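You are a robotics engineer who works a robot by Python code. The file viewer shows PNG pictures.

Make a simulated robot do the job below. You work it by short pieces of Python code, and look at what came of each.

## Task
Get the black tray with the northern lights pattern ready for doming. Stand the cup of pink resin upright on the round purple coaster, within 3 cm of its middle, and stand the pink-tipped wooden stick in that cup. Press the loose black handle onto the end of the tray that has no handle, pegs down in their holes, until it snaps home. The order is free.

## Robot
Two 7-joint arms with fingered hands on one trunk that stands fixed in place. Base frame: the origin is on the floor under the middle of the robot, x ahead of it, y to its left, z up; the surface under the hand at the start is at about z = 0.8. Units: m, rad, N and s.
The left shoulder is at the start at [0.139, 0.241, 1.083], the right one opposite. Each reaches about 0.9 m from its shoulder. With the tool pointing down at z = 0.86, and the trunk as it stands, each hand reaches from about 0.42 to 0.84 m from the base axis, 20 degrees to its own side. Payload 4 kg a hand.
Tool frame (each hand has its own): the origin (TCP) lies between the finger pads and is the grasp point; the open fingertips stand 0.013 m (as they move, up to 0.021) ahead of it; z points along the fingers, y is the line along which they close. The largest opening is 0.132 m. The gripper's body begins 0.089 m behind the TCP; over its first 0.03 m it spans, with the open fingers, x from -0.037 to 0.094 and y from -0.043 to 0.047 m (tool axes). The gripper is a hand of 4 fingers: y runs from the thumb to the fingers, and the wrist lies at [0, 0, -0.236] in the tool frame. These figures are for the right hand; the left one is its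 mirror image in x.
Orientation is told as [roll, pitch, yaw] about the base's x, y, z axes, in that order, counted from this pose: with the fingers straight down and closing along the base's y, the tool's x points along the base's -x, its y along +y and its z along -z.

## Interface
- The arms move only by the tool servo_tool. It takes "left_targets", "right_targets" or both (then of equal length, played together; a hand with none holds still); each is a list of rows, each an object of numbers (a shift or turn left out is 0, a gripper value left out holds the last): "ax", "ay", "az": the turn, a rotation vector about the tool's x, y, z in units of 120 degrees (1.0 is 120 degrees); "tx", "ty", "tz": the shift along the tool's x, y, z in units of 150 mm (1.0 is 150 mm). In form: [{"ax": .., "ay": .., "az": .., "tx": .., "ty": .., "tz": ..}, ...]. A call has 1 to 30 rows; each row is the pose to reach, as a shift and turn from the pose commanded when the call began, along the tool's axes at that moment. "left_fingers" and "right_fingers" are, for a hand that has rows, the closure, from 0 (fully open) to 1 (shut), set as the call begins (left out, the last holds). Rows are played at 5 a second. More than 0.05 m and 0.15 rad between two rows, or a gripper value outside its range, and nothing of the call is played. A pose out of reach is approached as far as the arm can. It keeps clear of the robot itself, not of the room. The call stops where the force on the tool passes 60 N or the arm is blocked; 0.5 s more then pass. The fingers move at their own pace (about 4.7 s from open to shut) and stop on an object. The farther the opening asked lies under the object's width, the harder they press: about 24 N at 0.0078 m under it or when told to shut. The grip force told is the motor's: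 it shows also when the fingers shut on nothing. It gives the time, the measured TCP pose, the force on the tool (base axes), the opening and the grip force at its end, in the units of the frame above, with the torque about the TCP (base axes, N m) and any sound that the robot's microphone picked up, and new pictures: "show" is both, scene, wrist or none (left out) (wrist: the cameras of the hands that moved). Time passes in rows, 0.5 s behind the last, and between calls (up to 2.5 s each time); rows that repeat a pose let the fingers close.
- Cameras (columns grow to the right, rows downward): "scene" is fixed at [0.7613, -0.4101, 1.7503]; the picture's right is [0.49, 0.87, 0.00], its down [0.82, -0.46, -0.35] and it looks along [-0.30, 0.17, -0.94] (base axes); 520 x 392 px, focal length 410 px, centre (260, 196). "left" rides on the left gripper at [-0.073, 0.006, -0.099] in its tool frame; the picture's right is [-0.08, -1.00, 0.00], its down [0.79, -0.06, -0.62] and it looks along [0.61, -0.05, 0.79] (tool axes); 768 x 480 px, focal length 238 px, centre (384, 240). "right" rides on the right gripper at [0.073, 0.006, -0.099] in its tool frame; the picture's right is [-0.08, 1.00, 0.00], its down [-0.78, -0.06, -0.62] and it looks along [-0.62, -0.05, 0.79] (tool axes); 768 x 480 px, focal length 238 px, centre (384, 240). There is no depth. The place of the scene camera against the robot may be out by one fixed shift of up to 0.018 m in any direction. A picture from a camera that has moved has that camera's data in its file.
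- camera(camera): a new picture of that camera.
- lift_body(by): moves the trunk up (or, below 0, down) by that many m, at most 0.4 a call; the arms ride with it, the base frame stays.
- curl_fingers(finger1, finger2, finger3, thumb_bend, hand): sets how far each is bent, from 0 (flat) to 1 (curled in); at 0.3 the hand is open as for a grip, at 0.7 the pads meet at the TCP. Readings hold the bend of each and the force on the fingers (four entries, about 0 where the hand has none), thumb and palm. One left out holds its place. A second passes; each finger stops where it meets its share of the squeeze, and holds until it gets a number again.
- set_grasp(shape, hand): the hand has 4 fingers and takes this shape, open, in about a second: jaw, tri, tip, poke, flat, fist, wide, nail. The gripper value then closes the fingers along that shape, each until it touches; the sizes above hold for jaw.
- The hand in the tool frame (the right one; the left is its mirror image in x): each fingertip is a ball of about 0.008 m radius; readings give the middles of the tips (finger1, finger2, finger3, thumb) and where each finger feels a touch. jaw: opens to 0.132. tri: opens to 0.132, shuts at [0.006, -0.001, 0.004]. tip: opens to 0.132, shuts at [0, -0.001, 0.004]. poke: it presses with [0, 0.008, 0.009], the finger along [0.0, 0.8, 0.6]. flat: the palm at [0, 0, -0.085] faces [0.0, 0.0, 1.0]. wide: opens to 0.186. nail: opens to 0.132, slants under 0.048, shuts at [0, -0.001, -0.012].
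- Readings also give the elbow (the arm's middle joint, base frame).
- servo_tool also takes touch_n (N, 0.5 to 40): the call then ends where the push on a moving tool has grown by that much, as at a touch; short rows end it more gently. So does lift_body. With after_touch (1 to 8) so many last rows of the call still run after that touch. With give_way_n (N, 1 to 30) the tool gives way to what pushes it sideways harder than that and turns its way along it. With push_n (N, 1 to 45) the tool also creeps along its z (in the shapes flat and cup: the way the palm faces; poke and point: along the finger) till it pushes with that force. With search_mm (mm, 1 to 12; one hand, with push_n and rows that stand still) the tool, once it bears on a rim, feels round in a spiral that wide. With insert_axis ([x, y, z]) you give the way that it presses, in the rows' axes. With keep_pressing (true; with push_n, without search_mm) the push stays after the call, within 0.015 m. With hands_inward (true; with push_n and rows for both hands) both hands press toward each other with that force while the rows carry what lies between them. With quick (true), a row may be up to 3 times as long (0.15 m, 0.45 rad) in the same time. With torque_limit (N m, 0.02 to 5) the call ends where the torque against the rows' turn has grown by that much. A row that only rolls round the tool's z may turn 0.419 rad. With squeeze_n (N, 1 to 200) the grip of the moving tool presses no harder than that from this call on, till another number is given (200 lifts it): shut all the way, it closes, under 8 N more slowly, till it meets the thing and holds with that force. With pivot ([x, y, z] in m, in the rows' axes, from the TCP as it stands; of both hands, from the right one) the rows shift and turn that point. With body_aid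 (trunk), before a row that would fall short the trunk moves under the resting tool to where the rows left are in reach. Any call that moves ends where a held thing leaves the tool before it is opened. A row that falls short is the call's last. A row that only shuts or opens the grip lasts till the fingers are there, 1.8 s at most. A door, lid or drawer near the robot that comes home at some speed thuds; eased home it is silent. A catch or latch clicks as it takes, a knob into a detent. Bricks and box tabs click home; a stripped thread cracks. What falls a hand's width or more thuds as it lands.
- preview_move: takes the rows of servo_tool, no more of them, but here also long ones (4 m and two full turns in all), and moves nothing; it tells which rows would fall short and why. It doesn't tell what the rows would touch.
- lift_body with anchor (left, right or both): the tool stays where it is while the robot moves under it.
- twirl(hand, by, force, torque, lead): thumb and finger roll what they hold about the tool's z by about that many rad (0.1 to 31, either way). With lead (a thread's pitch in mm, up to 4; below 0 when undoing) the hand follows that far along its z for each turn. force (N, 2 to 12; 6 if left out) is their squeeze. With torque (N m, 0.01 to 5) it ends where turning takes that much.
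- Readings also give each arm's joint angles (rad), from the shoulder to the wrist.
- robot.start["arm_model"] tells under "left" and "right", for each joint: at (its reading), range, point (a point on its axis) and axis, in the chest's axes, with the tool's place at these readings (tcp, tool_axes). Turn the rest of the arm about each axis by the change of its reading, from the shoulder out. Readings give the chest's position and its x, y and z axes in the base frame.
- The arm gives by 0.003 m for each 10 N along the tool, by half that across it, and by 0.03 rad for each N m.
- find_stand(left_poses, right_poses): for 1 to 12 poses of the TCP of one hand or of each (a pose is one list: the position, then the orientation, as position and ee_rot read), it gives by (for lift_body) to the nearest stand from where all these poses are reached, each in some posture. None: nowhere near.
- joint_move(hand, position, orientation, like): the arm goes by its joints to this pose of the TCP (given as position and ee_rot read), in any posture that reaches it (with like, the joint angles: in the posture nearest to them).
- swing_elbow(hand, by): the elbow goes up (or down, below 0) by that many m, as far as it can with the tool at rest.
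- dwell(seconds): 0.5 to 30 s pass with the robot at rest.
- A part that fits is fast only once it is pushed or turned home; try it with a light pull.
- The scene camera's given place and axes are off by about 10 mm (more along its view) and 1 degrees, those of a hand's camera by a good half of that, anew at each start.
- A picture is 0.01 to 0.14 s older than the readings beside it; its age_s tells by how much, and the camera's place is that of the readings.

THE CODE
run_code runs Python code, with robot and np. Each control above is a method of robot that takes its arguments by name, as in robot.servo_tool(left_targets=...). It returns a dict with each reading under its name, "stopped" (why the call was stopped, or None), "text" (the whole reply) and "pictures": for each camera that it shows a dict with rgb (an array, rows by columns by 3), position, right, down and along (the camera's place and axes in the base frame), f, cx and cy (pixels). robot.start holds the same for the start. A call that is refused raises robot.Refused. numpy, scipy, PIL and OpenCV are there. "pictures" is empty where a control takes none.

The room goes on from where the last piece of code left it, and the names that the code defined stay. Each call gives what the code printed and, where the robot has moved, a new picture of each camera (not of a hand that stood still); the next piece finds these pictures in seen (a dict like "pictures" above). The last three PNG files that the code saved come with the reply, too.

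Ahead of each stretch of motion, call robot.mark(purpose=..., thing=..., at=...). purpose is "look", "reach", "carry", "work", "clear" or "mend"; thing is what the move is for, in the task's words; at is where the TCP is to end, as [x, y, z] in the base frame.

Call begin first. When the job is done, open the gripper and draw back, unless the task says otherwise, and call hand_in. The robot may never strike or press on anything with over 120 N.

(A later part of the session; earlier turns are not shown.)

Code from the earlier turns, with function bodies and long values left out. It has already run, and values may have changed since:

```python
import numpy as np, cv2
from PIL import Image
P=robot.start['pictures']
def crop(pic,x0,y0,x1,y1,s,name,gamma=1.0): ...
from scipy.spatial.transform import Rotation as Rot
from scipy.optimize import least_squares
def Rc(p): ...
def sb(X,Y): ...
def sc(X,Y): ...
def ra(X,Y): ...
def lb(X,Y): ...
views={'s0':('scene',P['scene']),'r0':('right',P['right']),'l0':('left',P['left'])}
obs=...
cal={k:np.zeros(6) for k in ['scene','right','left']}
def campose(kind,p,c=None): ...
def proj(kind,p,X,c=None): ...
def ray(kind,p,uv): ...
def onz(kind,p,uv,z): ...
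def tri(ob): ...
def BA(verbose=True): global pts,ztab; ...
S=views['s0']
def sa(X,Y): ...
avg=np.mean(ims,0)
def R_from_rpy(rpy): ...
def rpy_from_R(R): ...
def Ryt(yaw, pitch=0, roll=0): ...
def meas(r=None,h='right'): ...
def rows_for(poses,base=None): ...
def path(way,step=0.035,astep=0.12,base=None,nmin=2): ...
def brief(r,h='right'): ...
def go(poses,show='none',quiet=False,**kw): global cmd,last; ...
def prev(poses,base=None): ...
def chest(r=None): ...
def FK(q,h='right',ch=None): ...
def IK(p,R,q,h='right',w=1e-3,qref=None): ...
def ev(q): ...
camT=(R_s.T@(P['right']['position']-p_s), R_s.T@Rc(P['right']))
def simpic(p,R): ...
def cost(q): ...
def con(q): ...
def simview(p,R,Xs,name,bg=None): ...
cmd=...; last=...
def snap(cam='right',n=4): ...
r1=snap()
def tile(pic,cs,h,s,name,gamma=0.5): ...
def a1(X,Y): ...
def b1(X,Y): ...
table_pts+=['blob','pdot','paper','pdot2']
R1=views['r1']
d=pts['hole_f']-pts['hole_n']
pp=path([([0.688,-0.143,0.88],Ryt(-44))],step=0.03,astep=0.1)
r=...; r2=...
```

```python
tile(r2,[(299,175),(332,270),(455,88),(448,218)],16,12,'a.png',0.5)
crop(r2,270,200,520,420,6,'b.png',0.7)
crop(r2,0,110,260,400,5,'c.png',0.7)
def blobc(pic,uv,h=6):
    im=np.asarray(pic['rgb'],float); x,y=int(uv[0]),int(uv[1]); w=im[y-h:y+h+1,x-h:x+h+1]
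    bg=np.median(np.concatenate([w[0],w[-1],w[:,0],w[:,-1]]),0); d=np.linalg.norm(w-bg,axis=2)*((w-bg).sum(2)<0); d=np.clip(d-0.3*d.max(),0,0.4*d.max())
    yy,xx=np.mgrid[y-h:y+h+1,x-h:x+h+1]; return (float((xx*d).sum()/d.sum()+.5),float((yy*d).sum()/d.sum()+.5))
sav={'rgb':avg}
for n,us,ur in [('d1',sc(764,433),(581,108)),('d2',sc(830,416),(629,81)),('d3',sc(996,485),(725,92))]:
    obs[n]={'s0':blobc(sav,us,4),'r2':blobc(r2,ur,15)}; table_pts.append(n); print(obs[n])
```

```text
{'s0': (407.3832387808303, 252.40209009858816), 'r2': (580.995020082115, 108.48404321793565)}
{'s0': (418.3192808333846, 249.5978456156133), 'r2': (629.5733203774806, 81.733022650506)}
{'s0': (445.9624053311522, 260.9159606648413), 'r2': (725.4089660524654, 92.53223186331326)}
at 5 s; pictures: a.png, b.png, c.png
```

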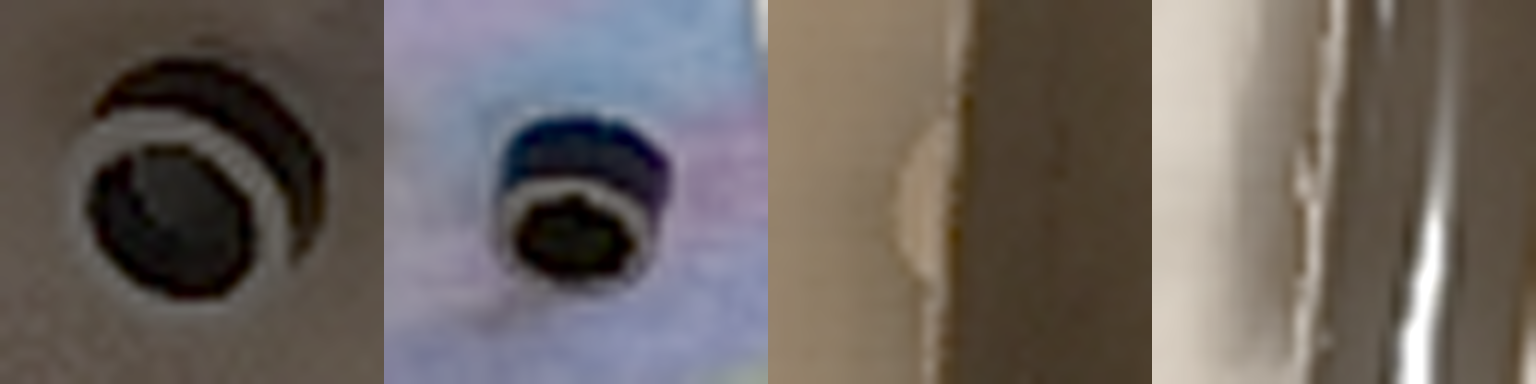

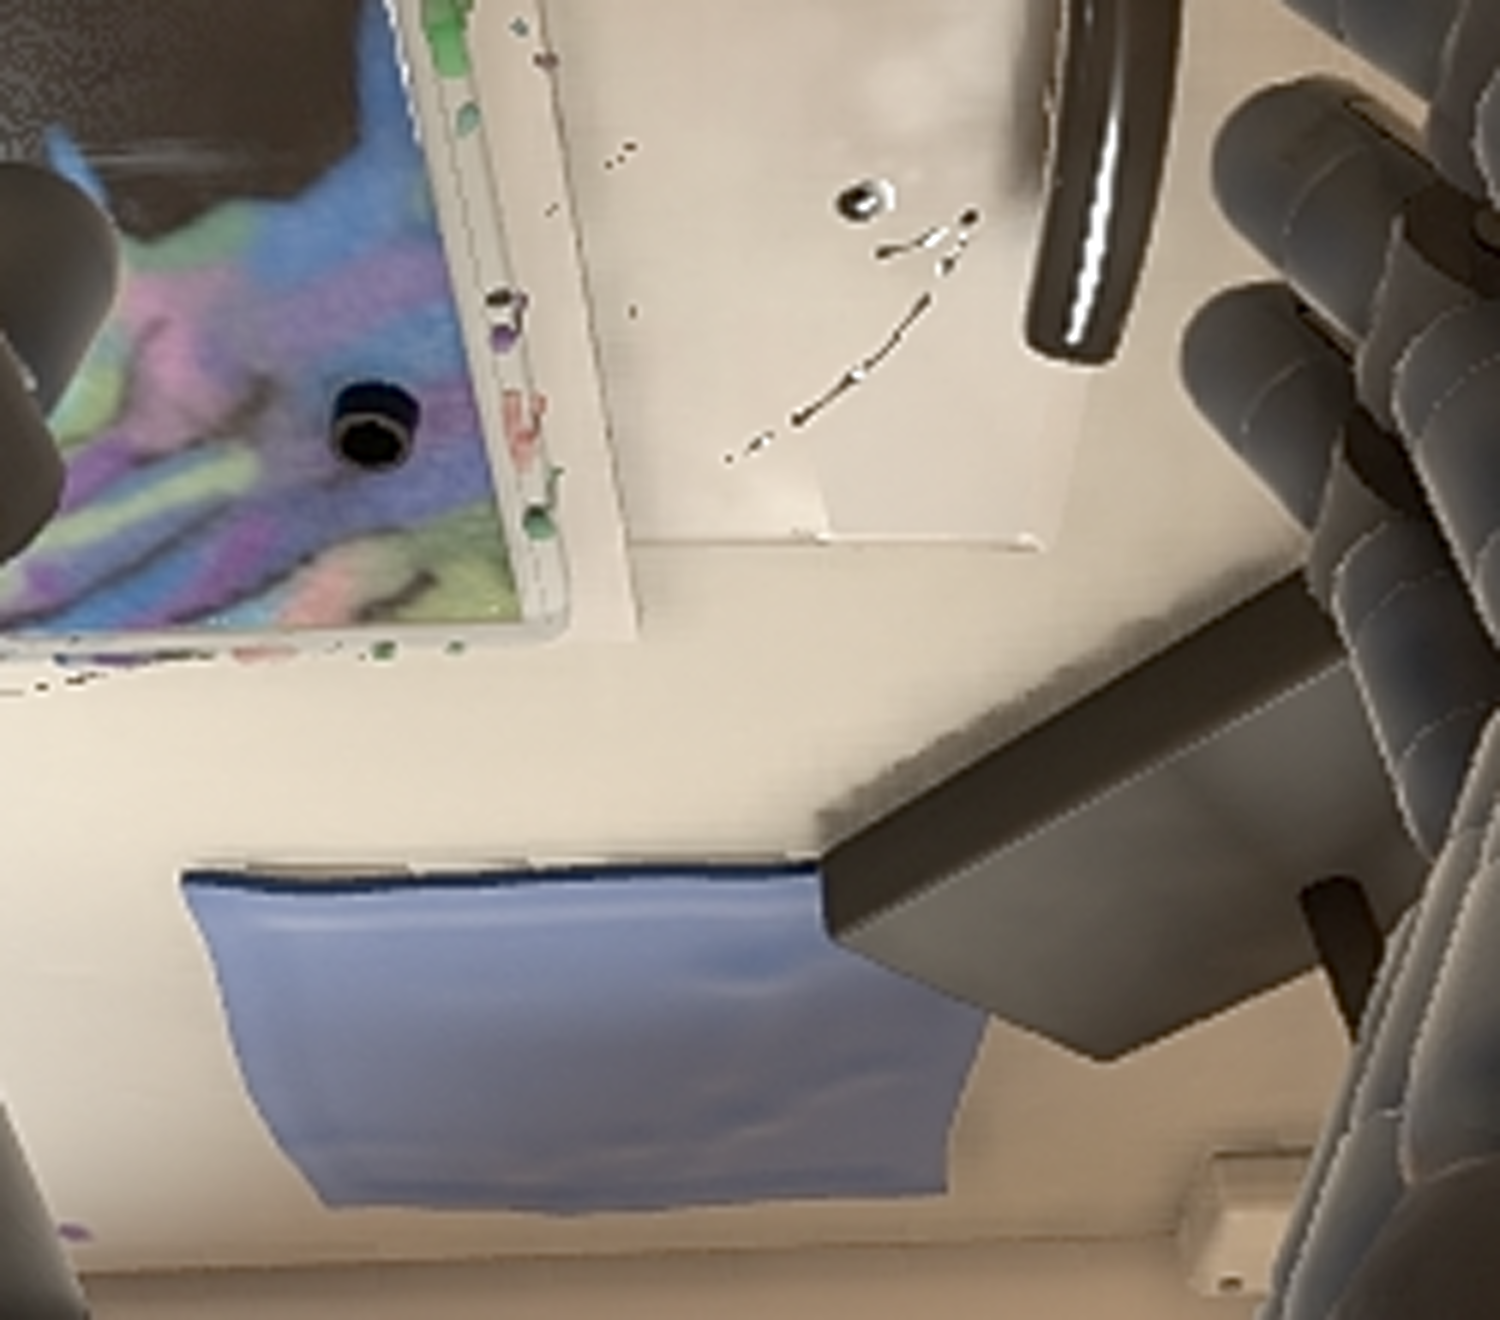

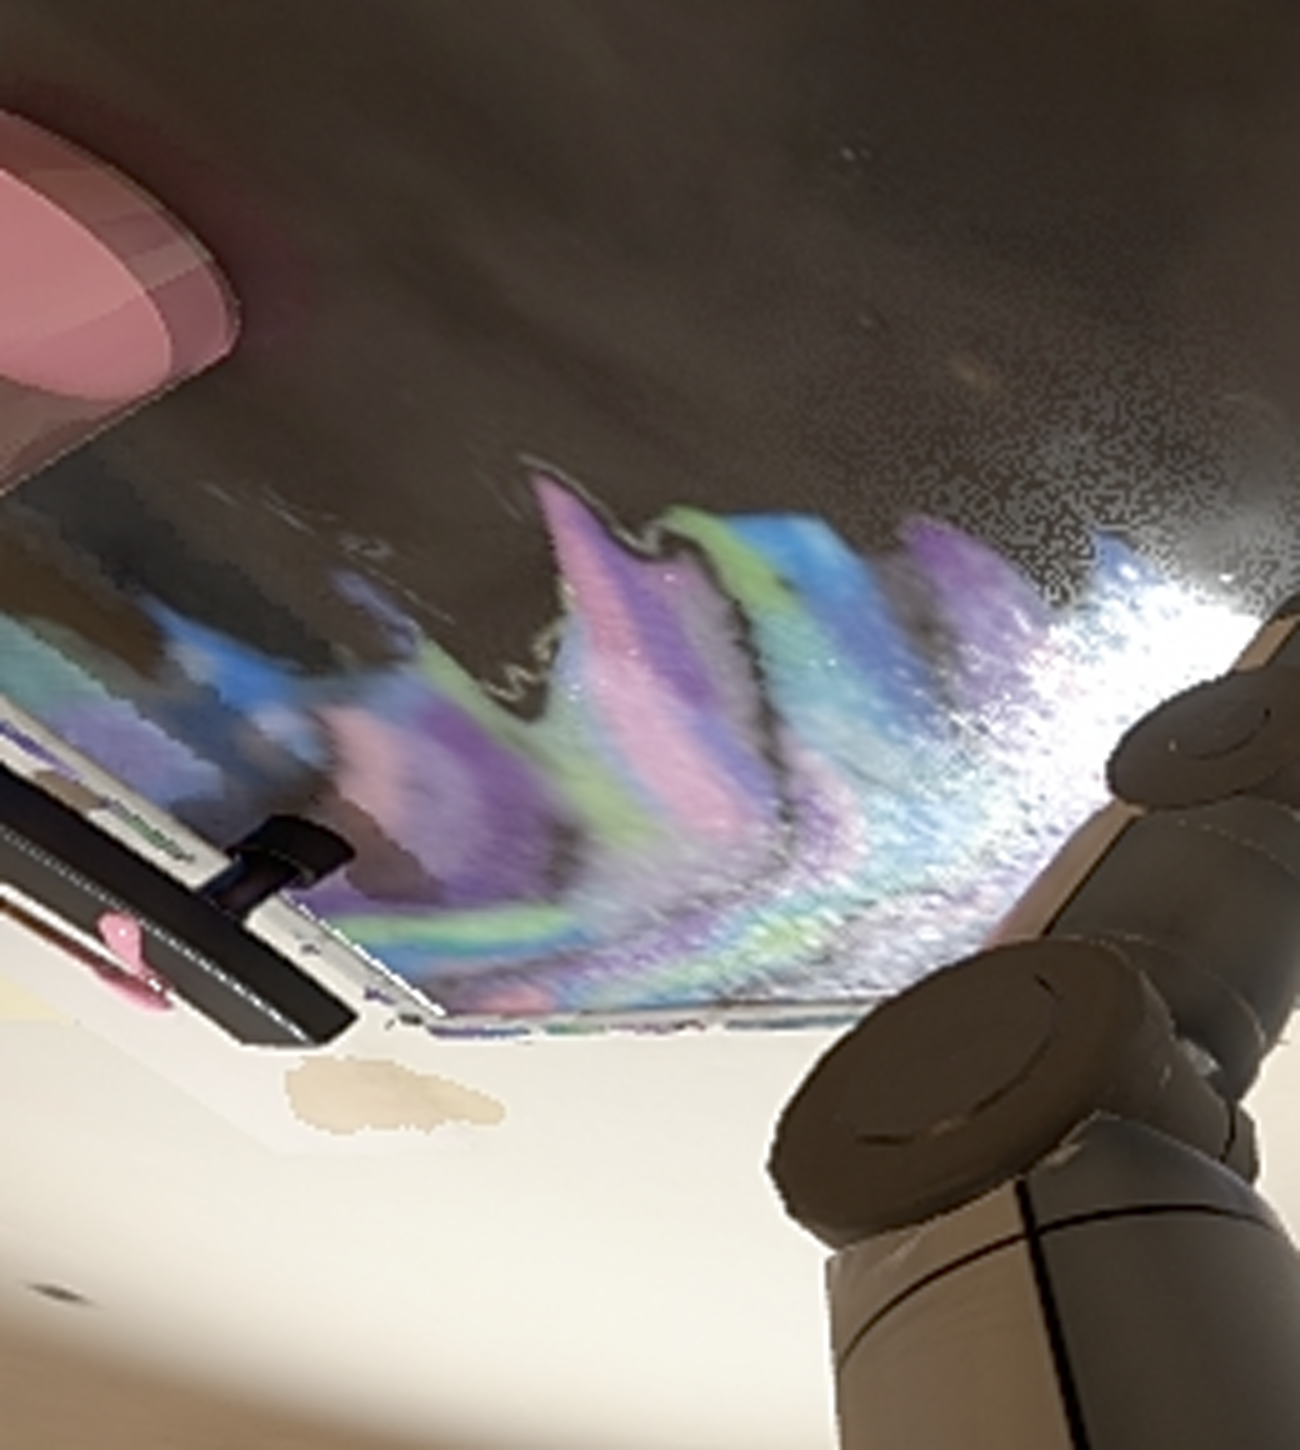

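```python
def a2(X,Y): return (260+X/6,Y/6)
def b2(X,Y): return (270+X/6,200+Y/6)
def c2(X,Y): return (X/5,110+Y/5)
obs['hole_n']['r2']=(283+171/12,159+223/12)
obs['hole_f']['r2']=(316+(576-384)/12,254+238/12)
obs['tray_nl']={'s0':sc(352,243),'r2':a2(297,468)}
obs['md']['r2']=a2(511,910)
obs['mg']['r2']=b2(538,522)
obs['mg2']['r2']=b2(384,650)
obs['mg3']={'r2':b2(456,647),'r1':a1(200,1302)}
obs['tray_fl']['r2']=b2(522,622)
obs['tray_fr']['r2']=c2(445,1016)
obs['paper']['r2']=b2(1047,549)
obs['cloth']['r2']=b2(182,875)
obs['pdot2']['r2']=b2(73,1232)
obs['ddot2']['r2']=c2(61,1294)
obs['peak']['r2']=c2(535,478)
obs['hend']['r2']=c2(280,1045)
obs['stick_hi']['r2']=c2(168,1006)
obs['sp1']={'r1':a1(650,416),'r2':a2(693,1112)}
obs['sp2']={'r1':a1(657,440),'r2':a2(711,1130)}
obs['sp3']={'r1':a1(584,485),'r2':a2(656,1161)}
obs['sp4']={'r1':a1(456,932),'r2':a2(692,1512)}
obs['sp5']={'r1':a1(483,1100),'r2':b2(729,458)}
obs['sp6']={'r1':a1(532,381),'r2':a2(548,1090)}
obs['sp7']={'r1':a1(380,950),'r2':b2(502,339)}
obs['sp8']={'r1':a1(396,904),'r2':b2(499,298)}
obs['stain']={'r1':b1(678,1308),'r2':c2(506,1111)}
table_pts+=['sp1','sp2','sp3','sp4','sp5','stain']
BA()
R2=views['r2']
d=pts['hole_f']-pts['hole_n']; print(np.linalg.norm(d),np.degrees(np.arctan2(d[1],d[0])))
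print('peg foot',onz(*R1,(527+(1168-960)/12,100+128/12),ztab))
print('near peg edge',onz(*R2,(439+(895-768)/12,72+205/12),ztab),'far peg edge',onz(*R2,(432+(1295-1152)/12,202+180/12),ztab))
def rect(view,c,ang,z,L=0.2,W=0.05,ppm=7000,gamma=0.55):
    u=np.array([np.cos(ang),np.sin(ang),0]);v=np.array([-u[1],u[0],0])
    a=(np.arange(int(L*ppm))+.5)/ppm-L/2; b=W/2-(np.arange(int(W*ppm))+.5)/ppm
    X=np.array([c[0],c[1],z])+a[None,:,None]*u+b[:,None,None]*v
    uv=proj(*view,X).astype(np.float32)-0.5
    im=(255*(np.asarray(view[1]['rgb'],float)/255)**gamma).astype(np.uint8)
    o=cv2.remap(im,uv[...,0],uv[...,1],cv2.INTER_CUBIC); o[o.shape[0]//2,::6]=(255,0,0); o[::6,o.shape[1]//2]=(255,0,0); return o
c=(0.7208,-0.0988);ang=np.radians(-44)
Image.fromarray(np.vstack([rect(v,c,ang,0.826,W=0.04) for v in (S,R1,R2)]+[rect(v,c,ang,ztab,W=0.04) for v in (R1,R2)])).save('a.png')
```

```text
scene [-0.0057  0.0086 -0.0098 -0.0023 -0.0052  0.0072] [0.0041 0.0056 0.0016 0.0058 0.0036 0.0021]
right [-0.0036 -0.0028  0.0015  0.0066  0.0129  0.004 ] [0.0017 0.001  0.0006 0.0017 0.0017 0.0016]
left [ 0.004   0.004  -0.0002  0.0053  0.0043  0.0074] [0.0023 0.0025 0.0025 0.0043 0.0033 0.004 ]
ztab 0.7996332978573635 0.0010905792143741295
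stick_lo [ 0.4442 -0.5058  0.7992] [0.0009 0.0015 0.0015] {'s0': [0.3, -0.2], 'r0': [-0.1, -0.4], 'l0': [0.2, -0.2]}
stick_hi [ 0.5221 -0.4353  0.843 ] [0.0008 0.0014 0.001 ] {'s0': [-0.2, 1.6], 'r0': [-0.0, -0.1], 'l0': [-0.3, -0.9], 'r1': [-0.1, 0.3], 'r2': [-0.3, -0.4]}
tray_nr [ 0.4042 -0.3367  0.8139] [0.0011 0.0016 0.0014] {'s0': [0.3, 0.2], 'r0': [-0.0, -0.1], 'l0': [0.1, 0.2]}
tray_fr [ 0.5434 -0.4744  0.8144] [0.0009 0.0014 0.0011] {'s0': [0.0, 0.3], 'r0': [-0.1, 0.4], 'r2': [-0.1, -0.3]}
pinkrim [ 0.4879 -0.296   0.8619] [0.0012 0.0017 0.0019] {'s0': [0.1, 0.1], 'l0': [0.0, 0.1]}
greenrim [ 0.3483 -0.4012  0.8355] [0.0011 0.0016 0.0015] {'s0': [-0.4, -0.3], 'r0': [-0.1, 0.4], 'l0': [-0.4, 0.0]}
bluerim [ 0.4137 -0.4654  0.8348] [0.0009 0.0015 0.0014] {'s0': [-0.3, 0.0], 'r0': [-0.0, 0.4], 'l0': [-0.3, 0.1]}
purprim [ 0.3789 -0.572   0.8352] [0.0009 0.0015 0.0016] {'s0': [-0.5, 0.1], 'r0': [-0.1, 0.8], 'l0': [-0.6, 0.2]}
coaster [ 0.6787 -0.5399  0.8045] [0.0012 0.0013 0.002 ] {'s0': [-0.1, 0.0], 'r0': [0.1, -0.0]}
gdot [ 0.4111 -0.5913  0.7995] [0.0009 0.0015 0.0012] {'s0': [-0.0, -0.2], 'r0': [0.2, -0.1], 'l0': [0.2, 0.1]}
ddot [ 0.2878 -0.4829  0.7997] [0.001  0.0017 0.0012] {'s0': [0.2, 0.1], 'l0': [0.3, -0.3], 'r0': [0.1, -0.3]}
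hend [ 0.5359 -0.4461  0.8399] [0.0008 0.0014 0.001 ] {'s0': [-0.2, -0.8], 'r0': [0.1, 1.0], 'l0': [0.2, 0.4], 'r1': [-0.2, -0.2], 'r2': [0.4, -0.1]}
drip [ 0.5138 -0.4144  0.8405] [0.0009 0.0014 0.0013] {'s0': [0.0, -0.2], 'r0': [0.1, -0.5], 'l0': [0.2, -0.2]}
peak [ 0.5394 -0.2976  0.8148] [0.001  0.0014 0.0009] {'s0': [-0.2, -0.7], 'r0': [0.2, -0.9], 'l0': [0.1, 0.4], 'r1': [0.5, 0.2], 'r2': [-0.2, -0.0]}
gdot2 [ 0.7509 -0.582   0.7996] [0.0009 0.0012 0.0012] {'s0': [-0.0, -0.0], 'r0': [-0.0, 0.1], 'r1': [0.0, -0.1]}
gdot3 [ 0.2394 -0.4493  0.7997] [0.001  0.0017 0.0012] {'s0': [0.3, -0.1], 'r0': [-0.2, -0.0]}
ddot2 [ 0.4614 -0.7634  0.7995] [0.0006 0.0014 0.0011] {'s0': [0.3, 0.0], 'r0': [-0.1, -0.3], 'r1': [0.2, 0.3], 'r2': [-0.2, -0.0]}
cloth [ 0.7642 -0.4063  0.8022] [0.001  0.0013 0.0013] {'s0': [0.4, -0.0], 'r0': [0.1, -0.2], 'r1': [-0.5, 0.8], 'r2': [0.3, -0.4]}
hole_f [ 0.7082 -0.241   0.8207] [0.0012 0.0012 0.0012] {'s0': [0.0, 0.0], 'r1': [-0.0, -0.1], 'r2': [0.0, 0.1]}
tray_fl [ 0.7566 -0.2659  0.816 ] [0.0012 0.0012 0.0012] {'s0': [0.3, 0.2], 'r0': [0.3, 0.1], 'r1': [-0.3, -0.1], 'r2': [0.0, 0.1]}
hole_n [ 0.637  -0.1778  0.8211] [0.0013 0.0012 0.0011] {'s0': [0.3, -0.5], 'r1': [-0.1, 0.1], 'r2': [0.1, -0.0]}
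blob [ 0.7451 -0.1664  0.7996] [0.0014 0.0011 0.0012] {'s0': [-0.2, 0.1], 'r1': [0.1, -0.0]}
pdot [ 0.9054 -0.0854  0.7996] [0.0017 0.0011 0.0012] {'s0': [-0.1, 0.1], 'r1': [0.1, -0.0]}
mg [ 0.7427 -0.2439  0.8149] [0.0013 0.0012 0.0013] {'s0': [-0.1, 0.0], 'r1': [0.1, -0.0], 'r2': [-0.0, -0.0]}
md [ 0.6529 -0.1472  0.8047] [0.0013 0.0012 0.0013] {'s0': [-0.3, -0.2], 'r1': [-0.0, -0.0], 'r2': [0.1, 0.1]}
mg2 [ 0.7492 -0.3024  0.8051] [0.0012 0.0013 0.0013] {'s0': [-0.0, 0.3], 'r1': [0.3, -0.1], 'r2': [-0.3, 0.0]}
paper [ 0.8294 -0.2012  0.8   ] [0.0014 0.0011 0.0012] {'s0': [0.4, 1.2], 'r1': [0.1, -0.5], 'r2': [-0.5, -0.1]}
pdot2 [ 0.8542 -0.6385  0.7996] [0.0012 0.0015 0.0012] {'r1': [-0.0, 0.0], 'r0': [0.0, 0.2], 'r2': [-0.0, -0.1]}
d1 [ 0.7544 -0.0216  0.7995] [0.0015 0.0011 0.0012] {'s0': [-0.3, -0.2], 'r2': [0.1, 0.1]}
d2 [0.7618 0.005  0.7996] [0.0015 0.0011 0.0012] {'s0': [-0.2, -0.1], 'r2': [0.1, 0.1]}
d3 [0.8154 0.0449 0.7995] [0.0016 0.0011 0.0012] {'s0': [-0.2, -0.1], 'r2': [0.1, 0.1]}
tray_nl [ 0.6125 -0.124   0.8149] [0.0014 0.0013 0.0027] {'s0': [0.2, 0.3], 'r2': [-0.1, -0.0]}
mg3 [ 0.7523 -0.2803  0.8154] [0.0015 0.0015 0.0016] {'r2': [0.0, 0.1], 'r1': [-0.0, -0.1]}
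sp1 [ 0.6871 -0.1543  0.7997] [0.0013 0.0012 0.0012] {'r1': [-0.1, 0.0], 'r2': [0.1, -0.1]}
sp2 [ 0.6905 -0.1547  0.7996] [0.0013 0.0012 0.0012] {'r1': [0.1, 0.2], 'r2': [-0.1, -0.2]}
sp3 [ 0.688  -0.1633  0.7996] [0.0013 0.0012 0.0012] {'r1': [0.0, -0.0], 'r2': [-0.0, 0.1]}
sp4 [ 0.7326 -0.2077  0.7997] [0.0013 0.0012 0.0012] {'r1': [-0.2, 0.0], 'r2': [0.1, -0.1]}
sp5 [ 0.7682 -0.2227  0.7997] [0.0013 0.0011 0.0012] {'r1': [-0.1, -0.2], 'r2': [0.1, 0.2]}
sp6 [ 0.6701 -0.1629  0.8044] [0.0013 0.0012 0.0014] {'r1': [-0.1, -0.3], 'r2': [0.1, 0.4]}
sp7 [ 0.7126 -0.2144  0.8154] [0.0013 0.0012 0.0014] {'r1': [0.0, 0.1], 'r2': [-0.0, -0.2]}
sp8 [ 0.7076 -0.2085  0.8153] [0.0013 0.0012 0.0014] {'r1': [-0.0, -0.1], 'r2': [0.0, 0.1]}
stain [ 0.5515 -0.5502  0.7997] [0.0007 0.0022 0.0012] {'r1': [-0.1, 0.0], 'r2': [0.1, -0.0]}
0.0952261885305198 -41.55130816435701
peg foot [ 0.75428718 -0.13316059  0.7996333 ]
near peg edge [ 0.67977896 -0.07319735  0.7996333 ] far peg edge [ 0.75182175 -0.13723564  0.7996333 ]
at 5 s; pictures: a.png
```

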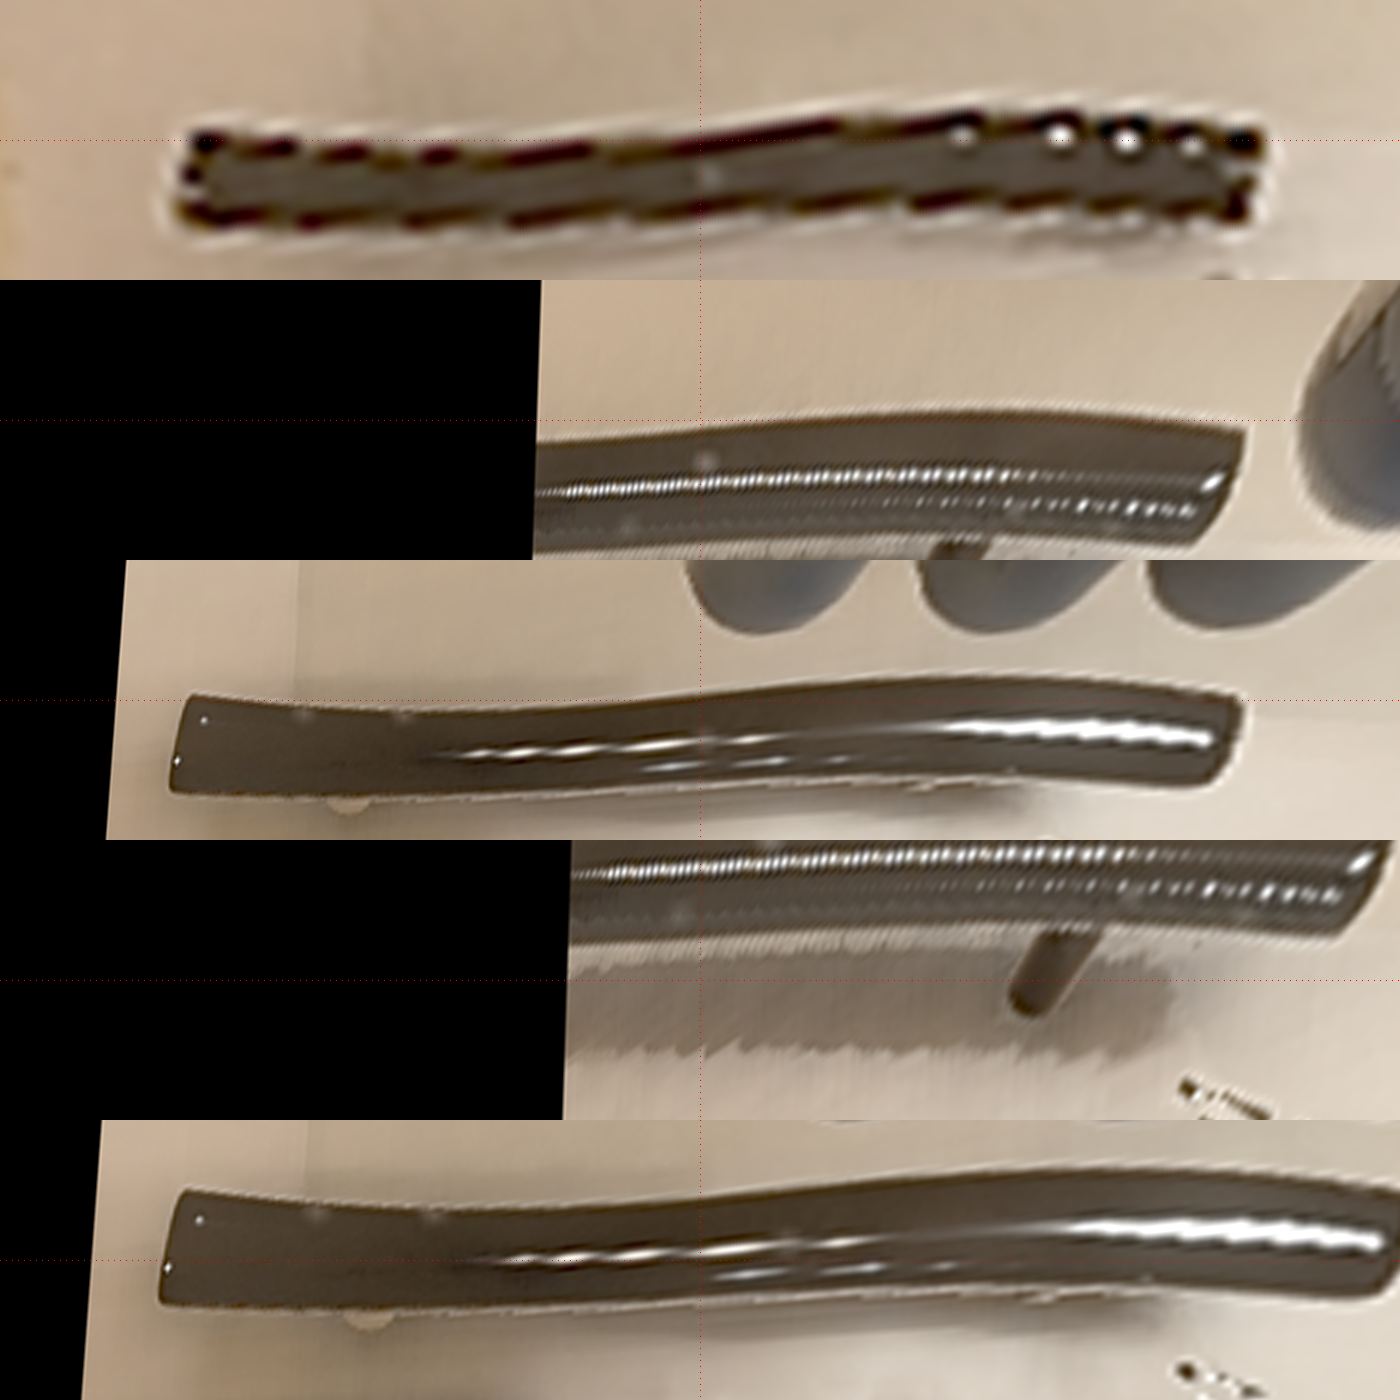

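```python
from scipy.ndimage import map_coordinates
def edges(view,c,ang,z,alist,blo=-0.03,bhi=0.012):
    u=np.array([np.cos(ang),np.sin(ang),0]);v=np.array([-u[1],u[0],0]); g=np.asarray(view[1]['rgb'],float).mean(2); out=[]
    for a in alist:
        b=np.arange(blo,bhi,0.0001); X=np.array([c[0],c[1],z])+a*u+b[:,None]*v
        uv=proj(*view,X)-0.5; I=map_coordinates(g,[uv[:,1],uv[:,0]],order=1)
        dark=np.percentile(I,10); 
        idx=np.where(I<dark+15)[0]; i0,i1=idx[0],idx[-1]
        t0=(dark+I[max(i0-22,0)])/2; t1=(dark+I[min(i1+22,len(I)-1)])/2
        while i0>0 and I[i0]<t0: i0-=1
        while i1<len(I)-1 and I[i1]<t1: i1+=1
        out.append((a,b[i0],b[i1]))
    return np.array(out)
E1=edges(R1,c,ang,0.82,np.r_[np.arange(-0.02,0.03,0.005),np.arange(0.05,0.071,0.005)],-0.018,0.014)
E2=edges(R2,c,ang,0.82,np.arange(-0.07,0.071,0.005),-0.018,0.009)
print((E1*1e3).round(1).T);print((E2*1e3).round(1).T)
u_=np.array([np.cos(ang),np.sin(ang),0]);v_=np.array([-u_[1],u_[0],0]);C0=np.array([c[0],c[1],0.82])
for rr in [0.001,0.002,0.003]:
    def f(x):
        b0,sl,A,lam,w,t,zm=x; out=[]
        for V,E in ((R1,E1),(R2,E2)):
            o=campose(*V)[0]-C0; oa,ob,oz=o@u_,o@v_,o[2]
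            for col,sg in ((1,-1),(2,1)):
                dz=zm-0.82+sg*(t/2-rr); k=dz/oz
                a=E[:,0]+(oa-E[:,0])*k; b=E[:,col]+(ob-E[:,col])*k; tan=(E[:,col]-ob)/oz
                out.append(b-(b0+sl*a+A*np.sin(2*np.pi*a/lam)+sg*(w/2-rr+rr*np.sqrt(1+tan**2))))
        return np.concatenate(out)*1e3
    s=least_squares(f,[-0.004,0,0.002,0.15,0.012,0.01,0.82],loss='soft_l1',f_scale=0.2,x_scale=1e-3)
    b0,sl,A,lam=s.x[:4]; g=lambda a:b0+sl*a+A*np.sin(2*np.pi*a/lam)
    print(rr,s.x.round(4),np.abs(s.fun).mean(),'pegs b',g(-.0475),g(.0475),'pegang',-44+np.degrees((g(.0475)-g(-.0475))/.095),'midang',-44+np.degrees((g(.023)-g(-.023))/.046))
Image.fromarray(np.vstack([np.hstack([rect(v,C0+a*u_,ang,ztab,L=0.03,W=0.03,ppm=16000) for v,a in ((R2,-.0475),(R2,.0475),(R1,.0475))])])).save('a.png')
```

```text
[[-20.  -15.  -10.   -5.    0.    5.   10.   15.   20.   25.   50.   55.   60.   65.   70. ]
 [-13.6 -13.3 -13.1 -12.7 -12.3 -12.  -11.5 -11.5 -11.2 -11.1 -11.1 -11.3 -11.6 -12.1 -12.5]
 [  3.1   3.4   3.7   4.1   4.7   5.3   5.8   6.3   6.7   6.9   7.7   7.6   7.3   6.9   6.3]]
[[-70.  -65.  -60.  -55.  -50.  -45.  -40.  -35.  -30.  -25.  -20.  -15.  -10.   -5.    0.    5.   10.   15.   20.   25.   30.   35.   40.   45.   50.   55.   60.   65.   70. ]
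 [-12.1 -12.2 -12.3 -12.3 -12.6 -12.1 -12.  -12.1 -11.8 -11.6 -11.2 -11.2 -10.8 -10.3  -9.9  -9.9  -9.6  -9.2  -9.1  -8.9  -8.8  -9.1  -9.   -8.8  -9.2  -9.8 -10.2 -10.6 -11.1]
 [  2.6   2.    1.6   1.1   0.8   0.5   0.4   0.5   0.5   0.6   1.1   1.4   1.7   2.2   2.8   3.3   3.7   4.3   4.7   5.    5.3   5.5   5.6   5.7   5.7   5.6   5.4   4.9   4.3]]
0.001 [-0.0038 -0.8988  0.1005  0.6436  0.0118  0.0075  0.8199] 0.37113835055950745 pegs b -0.006054689997663898 -0.0015740399149419132 pegang -41.29765958721144 midang -39.77649753133732
0.002 [-0.0038 -1.0769  0.1296  0.7029  0.012   0.0084  0.8198] 0.38184984304590164 pegs b -0.006025471294476101 -0.0015550259430577168 pegang -41.303814198103666 midang -39.794044995025665
0.003 [-0.0038 -0.7836  0.0835  0.6069  0.0122  0.0094  0.8198] 0.39334317514834893 pegs b -0.005994805555240394 -0.0015409496419086025 pegang -41.31381951164951 midang -39.8076698622879
at 5 s; pictures: a.png
```

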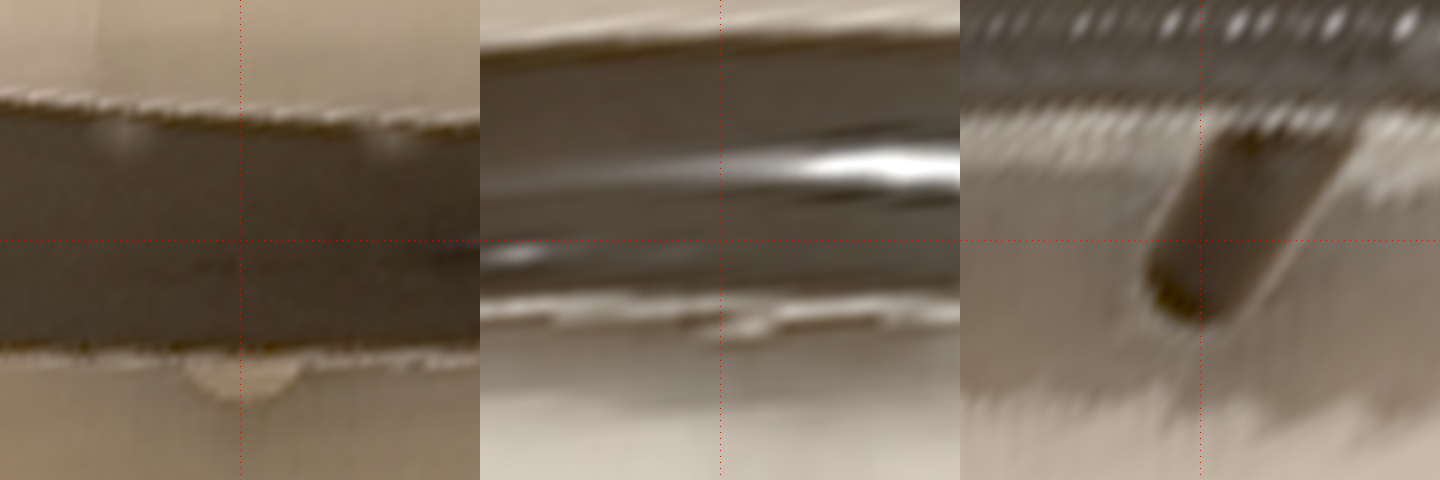

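```python
def overlay_tips(pic,r,box,s,name,extra=[],gamma=0.6):
    x0,y0,x1,y1=box
    im=(255*(np.asarray(pic['rgb'],float)[y0:y1,x0:x1]/255)**gamma).astype(np.uint8)
    im=cv2.resize(im,None,fx=s,fy=s,interpolation=cv2.INTER_CUBIC)
    p,R=meas(r); o=campose('right',pic)[0]; curves=list(extra)
    for t in r['right_fingertips']:
        X=p+R@np.array(t); d=X-o; d/=np.linalg.norm(d); e1=np.cross(d,[0,0,1.]);e1/=np.linalg.norm(e1);e2=np.cross(d,e1)
        th=np.linspace(0,2*np.pi,40)[:,None]; curves.append(X+0.008*(np.cos(th)*e1+np.sin(th)*e2))
    for Cc in curves:
        for u in (proj('right',pic,Cc)-[x0,y0])*s: cv2.circle(im,(int(u[0]),int(u[1])),1,(255,0,0),-1)
    Image.fromarray(im).save(name)
def circ(cn,r,n=40):
    th=np.linspace(0,2*np.pi,n); return np.array(cn)+r*np.c_[np.cos(th),np.sin(th),0*th]
overlay_tips(r2,last,(230,150,540,310),5,'a.png',[circ(pts['hole_n'],0.0048),circ(pts['hole_f'],0.0048)])
print(meas()[0],cmd[0])
```

```text
[ 0.6875 -0.1444  0.8806] [ 0.688 -0.143  0.88 ]
at 5 s; pictures: a.png
```

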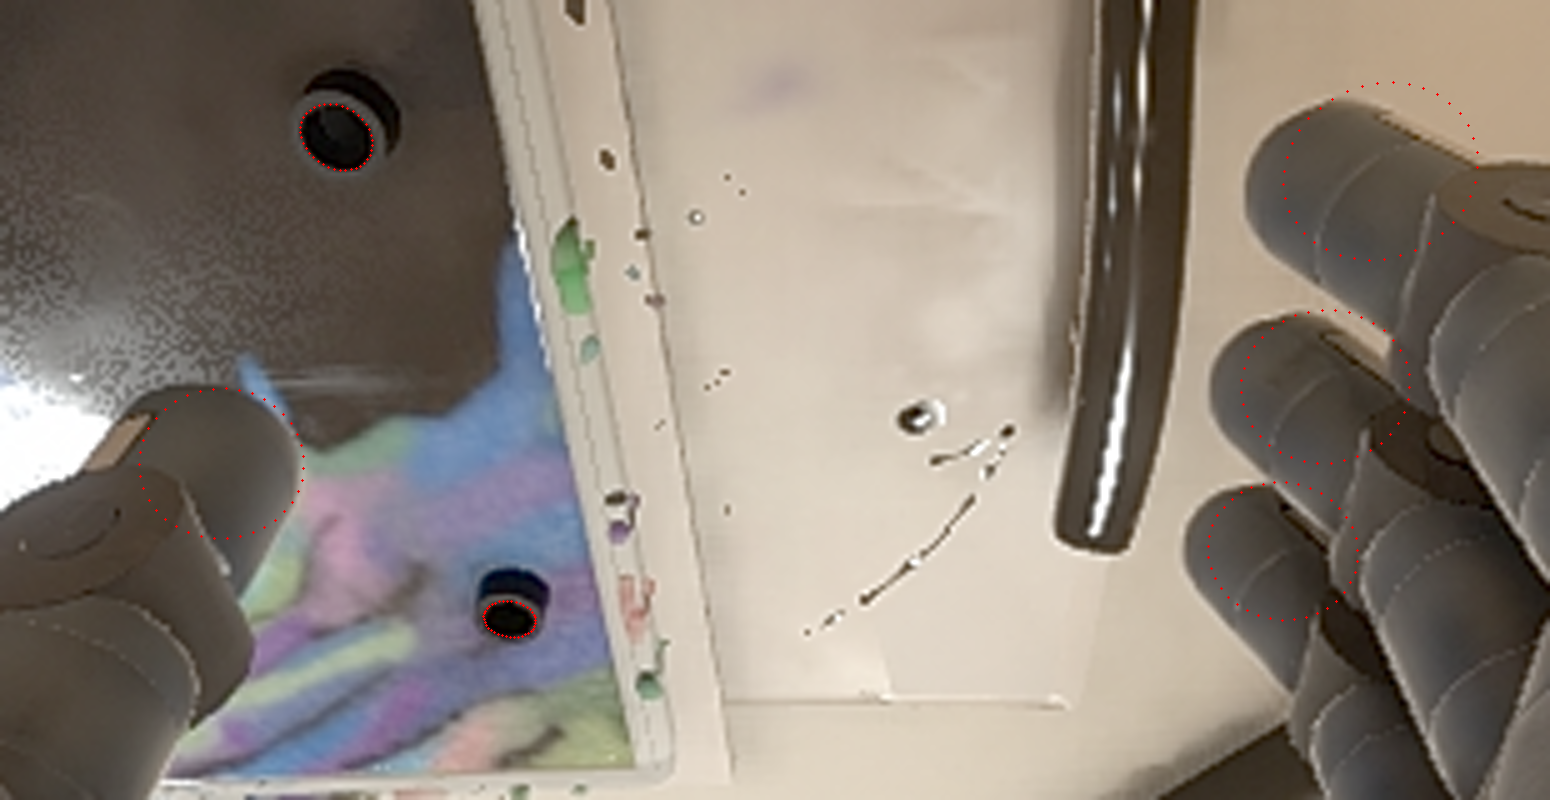

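```python
rr_=robot.camera(camera='right'); print(rr_.keys()); print(rr_['text'])
if 'right_fingertips' in rr_:
    overlay_tips(rr_['pictures']['right'],rr_,(230,150,540,310),5,'a.png')
overlay_tips(P['right'],robot.start,(190,150,600,310),4,'b.png')
```

```text
dict_keys(['stopped', 'text', 'taken', 'pictures'])
taken
at 5 s; pictures: b.png
```

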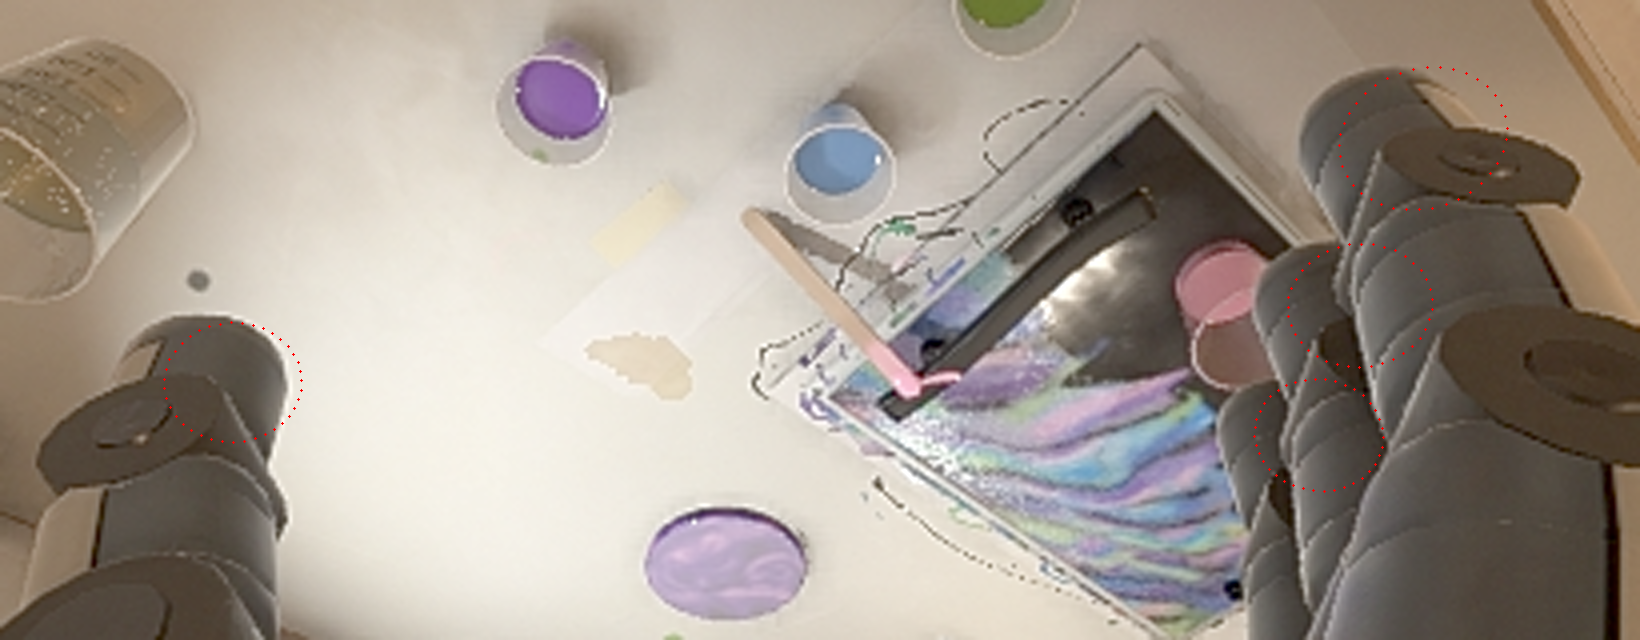

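```python
def o2(X,Y): return (230+X/5,150+Y/5)
def o0(X,Y): return (190+X/4,150+Y/4)
tipobs=[]
for t,k,L in [([0.023,0.0571,0.005],0,[(1246,190),(1270,132),(1335,100),(1275,250)]),([0,0.0571,0.005],0,[(1211,385),(1235,335),(1300,313),(1240,440)]),([-0.023,0.0571,0.005],0,[(1185,550),(1205,505),(1270,486),(1205,600)]),([0,-0.0592,0.0037],1,[(299,460),(270,407),(205,384),(288,505)])]:
    tipobs+=[(np.array(t),k,o2(*x)) for x in L]
for t,k,L in [([0.023,0.0738,0.005],0,[(1298,135),(1325,88),(1385,68)]),([0,0.0738,0.005],0,[(1253,300),(1275,257),(1325,243)]),([-0.023,0.0738,0.005],0,[(1217,430),(1238,393)]),([0,-0.0758,0.004],1,[(287,385),(260,333),(200,316)])]:
    tipobs+=[(np.array(t),k,o0(*x)) for x in L]
rd={'r0':robot.start,'r2':last}
for v in rd:
    p,R=meas(rd[v]); pic=views[v][1]; print(v,R.T@(pic['position']-p),Rot.from_matrix(camT[1].T@R.T@Rc(pic)).as_rotvec())
p,R=np.array([0.6463,-0.2402,0.9147]),R_from_rpy([0.111,-0.301,-0.744]);print('r1',R.T@(r1['position']-p),Rot.from_matrix(camT[1].T@R.T@Rc(r1)).as_rotvec())
camT=(np.array([0.0732,0.0058,-0.0991]),camT[1])
def campose(kind,p,c=None):
    c=(cal[kind]+p.get('delta',0)) if c is None else c
    if '_R' not in p: p['_R']=Rc(p)
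    R=p['_R']
    return p['position']+R@c[:3], R@Rot.from_rotvec(c[3:]).as_matrix()
def BA(show=()):
    global pts,ztab
    names=[n for n in obs if len(obs[n])>1]; rv=[v for v in views if views[v][0]=='right']; N0=21+6*len(rv)
    x0=np.concatenate([cal['scene'],cal['right'],cal['left'],[0.8,0.008,0.009],np.zeros(6*len(rv))]+[tri(obs[n]) for n in names])
    byv={v:([i for i,n in enumerate(names) if v in obs[n]],np.array([obs[n][v] for n in names if v in obs[n]])) for v in views}
    ti=[i for i,n in enumerate(names) if n in table_pts]
    T=np.array([t for t,k,u in tipobs]);K=np.array([k for t,k,u in tipobs]);D=np.array([[(u[0]-384)/238.2,(u[1]-240)/238.2,1] for t,k,u in tipobs]);D/=np.linalg.norm(D,axis=1)[:,None]
    def tipres(x):
        o=camT[0]+camT[1]@x[6:9]; R=camT[1]@Rot.from_rotvec(x[9:12]).as_matrix()
        return np.linalg.norm(np.cross(T-o,D@R.T),axis=1)-x[19+K]
    def res(x):
        cs={'scene':x[:6],'right':x[6:12],'left':x[12:18]}; X=x[N0:].reshape(-1,3)
        r=[cs['scene'][:3]/0.012,cs['scene'][3:]/0.012,(x[19:21]-[0.008,0.0092])/0.0007,tipres(x)/0.0008]
        for k in ['right','left']: r+= [cs[k][:3]/0.004,cs[k][3:]/0.007]
        for v,(ii,uv) in byv.items():
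            k,p=views[v]; cc=cs[k]
            if v in rv:
                j=21+6*rv.index(v); dl=x[j:j+6]; cc=cc+dl; r+=[dl[:3]/0.0004,dl[3:]/0.0012]
            if len(ii): r.append(((proj(k,p,X[ii],cc)-uv)/0.4).ravel())
        r.append((X[ti,2]-x[18])/0.0004)
        return np.concatenate(r)
    s=least_squares(res,x0,loss='soft_l1',f_scale=1.5,x_scale=1e-3)
    x=s.x; cal['scene'],cal['right'],cal['left']=x[:6],x[6:12],x[12:18]; ztab=x[18]
    for j,v in enumerate(rv): views[v][1]['delta']=x[21+6*j:27+6*j]; print(v,x[21+6*j:27+6*j].round(4))
    sd=np.sqrt(np.diag(np.linalg.inv(s.jac.T@s.jac)))
    pts={n:x[N0+3*i:N0+3+3*i] for i,n in enumerate(names)}
    for j,k in enumerate(cal): print(k,cal[k].round(4),sd[6*j:6*j+6].round(4))
    print('ztab',ztab,sd[18],'radii',x[19:21],(tipres(x)*1e3).round(1))
    for i,n in enumerate(names):
        e={v:(proj(*views[v],pts[n])-uv).round(1).tolist() for v,uv in obs[n].items()}
        if n in show or np.abs(list(e.values())).max()>0.9: print(n,pts[n].round(4),sd[N0+3*i:N0+3+3*i].round(4),e)
BA(['hole_n','hole_f','hend','pinkrim','coaster','stick_lo','stick_hi','tray_nl'])
def fit_handle():
    E1=edges(R1,c,ang,0.82,np.r_[np.arange(-0.02,0.03,0.005),np.arange(0.05,0.071,0.005)],-0.016,0.017)
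    E2=edges(R2,c,ang,0.82,np.arange(-0.07,0.071,0.005),-0.016,0.0115)
    rr=0.002
    def f(x):
        b0,sl,A,w,t,zm=x; out=[]
        for V,E in ((R1,E1),(R2,E2)):
            o=campose(*V)[0]-C0; oa,ob,oz=o@u_,o@v_,o[2]
            for col,sg in ((1,-1),(2,1)):
                dz=zm-0.82+sg*(t/2-rr); k=dz/oz
                a=E[:,0]+(oa-E[:,0])*k; b=E[:,col]+(ob-E[:,col])*k; tan=(E[:,col]-ob)/oz
                out.append(b-(b0+sl*a+A*np.sin(2*np.pi*a/0.17)+sg*(w/2-rr+rr*np.sqrt(1+tan**2))))
        return np.concatenate(out)*1e3
    s=least_squares(f,[-0.004,0,0.002,0.012,0.01,0.82],loss='soft_l1',f_scale=0.2,x_scale=1e-3)
    b0,sl,A=s.x[:3]; g=lambda a:b0+sl*a+A*np.sin(2*np.pi*a/0.17)
    print(s.x.round(4),np.abs(s.fun).mean(),'pegs b',g(-.0475),g(.0475),'pegang',-44+np.degrees((g(.0475)-g(-.0475))/.095),'midang',-44+np.degrees((g(.023)-g(-.023))/.046))
    pe=[onz(*R2,(439+(895-768)/12,72+205/12),ztab),onz(*R2,(432+(1295-1152)/12,202+180/12),ztab),onz(*R1,(527+(1168-960)/12,100+128/12),ztab)]
    print([(((x-C0)@u_).round(4),((x-C0)@v_).round(4)) for x in pe])
fit_handle()
d=pts['hole_f']-pts['hole_n']; print(np.linalg.norm(d),np.degrees(np.arctan2(d[1],d[0])),(pts['hole_f']+pts['hole_n'])/2)
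```

```text
r0 [ 0.07320453  0.00532612 -0.09922157] [-0.  0.  0.]
r2 [ 0.07323895  0.0066413  -0.1001    ] [-0.00117894  0.00152508 -0.00074158]
r1 [ 0.0726415   0.00614201 -0.0998634 ] [-0.00190859  0.00186905  0.00139765]
r0 [ 0.      0.0002 -0.     -0.0005  0.0005 -0.0003]
r1 [-0.0002 -0.0001  0.0002 -0.0001 -0.0004 -0.0006]
r2 [ 0.     -0.0001 -0.0001  0.0008  0.0001  0.0011]
scene [-0.0039  0.0072 -0.0135 -0.0022 -0.003   0.0108] [0.004  0.0051 0.0018 0.0052 0.0039 0.0017]
right [ 0.0007 -0.0026 -0.0007  0.0065  0.01    0.0066] [0.0005 0.0004 0.0008 0.0017 0.0015 0.0017]
left [-0.0002  0.0042 -0.0023  0.0074  0.0032  0.0106] [0.0016 0.0024 0.0021 0.0043 0.0032 0.0038]
ztab 0.8008121895363856 0.0009037347077748353 radii [0.00791466 0.0091602 ] [ 0.1  0.2  0.  -0.2  0.   0.1 -0.  -0.5 -0.3 -0.5 -0.3  0.3 -0.  -0.   0.  -0.2  0.1  0.3 -0.   0.2  0.3 -0.2  0.3 -0.1  0.3 -0.  -0.1]
stick_lo [ 0.4442 -0.5024  0.8005] [0.0008 0.0009 0.0012] {'s0': [0.3, -0.2], 'r0': [-0.1, -0.3], 'l0': [0.2, -0.1]}
stick_hi [ 0.5225 -0.432   0.8444] [0.0007 0.0008 0.0008] {'s0': [-0.2, 1.5], 'r0': [-0.0, -0.0], 'l0': [-0.2, -1.0], 'r1': [-0.1, 0.2], 'r2': [-0.2, -0.3]}
pinkrim [ 0.4885 -0.2923  0.8633] [0.0008 0.001  0.0016] {'s0': [0.1, 0.1], 'l0': [0.0, 0.0]}
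coaster [ 0.6792 -0.5374  0.8058] [0.0011 0.001  0.0017] {'s0': [-0.0, 0.0], 'r0': [0.0, -0.0]}
hend [ 0.5362 -0.4428  0.8413] [0.0007 0.0008 0.0008] {'s0': [-0.1, -0.8], 'r0': [0.1, 1.1], 'l0': [0.2, 0.3], 'r1': [-0.2, -0.2], 'r2': [0.5, 0.1]}
hole_f [ 0.71   -0.2378  0.822 ] [0.0008 0.0006 0.001 ] {'s0': [0.1, 0.0], 'r1': [-0.0, -0.1], 'r2': [-0.0, 0.1]}
hole_n [ 0.6387 -0.1742  0.8223] [0.0007 0.0005 0.001 ] {'s0': [0.3, -0.5], 'r1': [-0.1, 0.1], 'r2': [0.1, -0.1]}
paper [ 0.8319 -0.1985  0.8011] [0.0012 0.0007 0.001 ] {'s0': [0.4, 1.3], 'r1': [0.1, -0.4], 'r2': [-0.4, -0.0]}
tray_nl [ 0.6145 -0.1201  0.816 ] [0.0008 0.0007 0.0024] {'s0': [0.2, 0.3], 'r2': [-0.1, -0.0]}
[ 0.0005 -0.016   0.0028  0.0121  0.0085  0.8209] 0.39954329123549487 pegs b -0.001499907784473128 0.0024161369162083654 pegang -41.638180697540825 midang -39.742854483314474
[(np.float64(-0.0482), np.float64(-0.0056)), (np.float64(0.0485), np.float64(-0.0021)), (np.float64(0.0473), np.float64(0.0025))]
0.0955191314413333 -41.78863787029852 [ 0.67434723 -0.20601105  0.82215444]
at 5 s; pictures: none, as the robot has not moved
```

```python
cmd=(0.7*meas()[0]+0.3*cmd[0],Ryt(-44.1))
G=np.array([0.7218,-0.0977,0.8255]); Rg=Ryt(-39.7)
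robot.mark(purpose='reach',thing='loose black handle',at=G.tolist())
pp=path([(G+[-0.002,-0.0025,0.028],Rg),(G,Rg)],step=0.016)
print(len(pp))
r=go(pp,right_fingers=0.72)
r3=snap(); views['r3']=('right',r3)
overlay_tips(r3,r,(200,0,560,400),4,'a.png',[circ(pts['hole_n'],0.0048),circ(pts['hole_f'],0.0048)])
```

```text
8
clock: 7.2
right_position: [0.7222, -0.0973, 0.8264]
right_ee_rot: [-0.004, 0.004, -0.69]
right_contact_force: [0.6, -0.1, -0.2]
right_moment: [0.0, -0.01, -0.05]
right_gripper_width: 0.0369
right_grip_force: 0.1
right_shape: jaw
right_bend: [0.59, 0.59, 0.59, 0.59]
right_finger forces: [0.1, 0.1, 0.1, 0.0, 0.1, 0.0]
right_fingertips: [[0.0239, 0.0261, 0.0044], [0.0001, 0.0258, 0.0055], [-0.0228, 0.0261, 0.0047], [-0.0007, -0.0268, 0.004]]
right_joint angles: [2.318, 0.019, 0.562, 1.044, -0.6, -1.079, -0.342]
right_elbow: [0.4639, -0.2304, 1.1906]
right joints allow a turn about the tool's z of: [3.142, -2.793]
trunk travel left (down, up): [-0.1, 0.251]
chest position: [0.1198, -0.0003, 1.0896]
chest axes: [[0.9387, 0.0, -0.3449], [0.0, 1.0, 0.0], [0.3449, 0.0, 0.9387]]
at 7 s; pictures: scene, right, a.png
```

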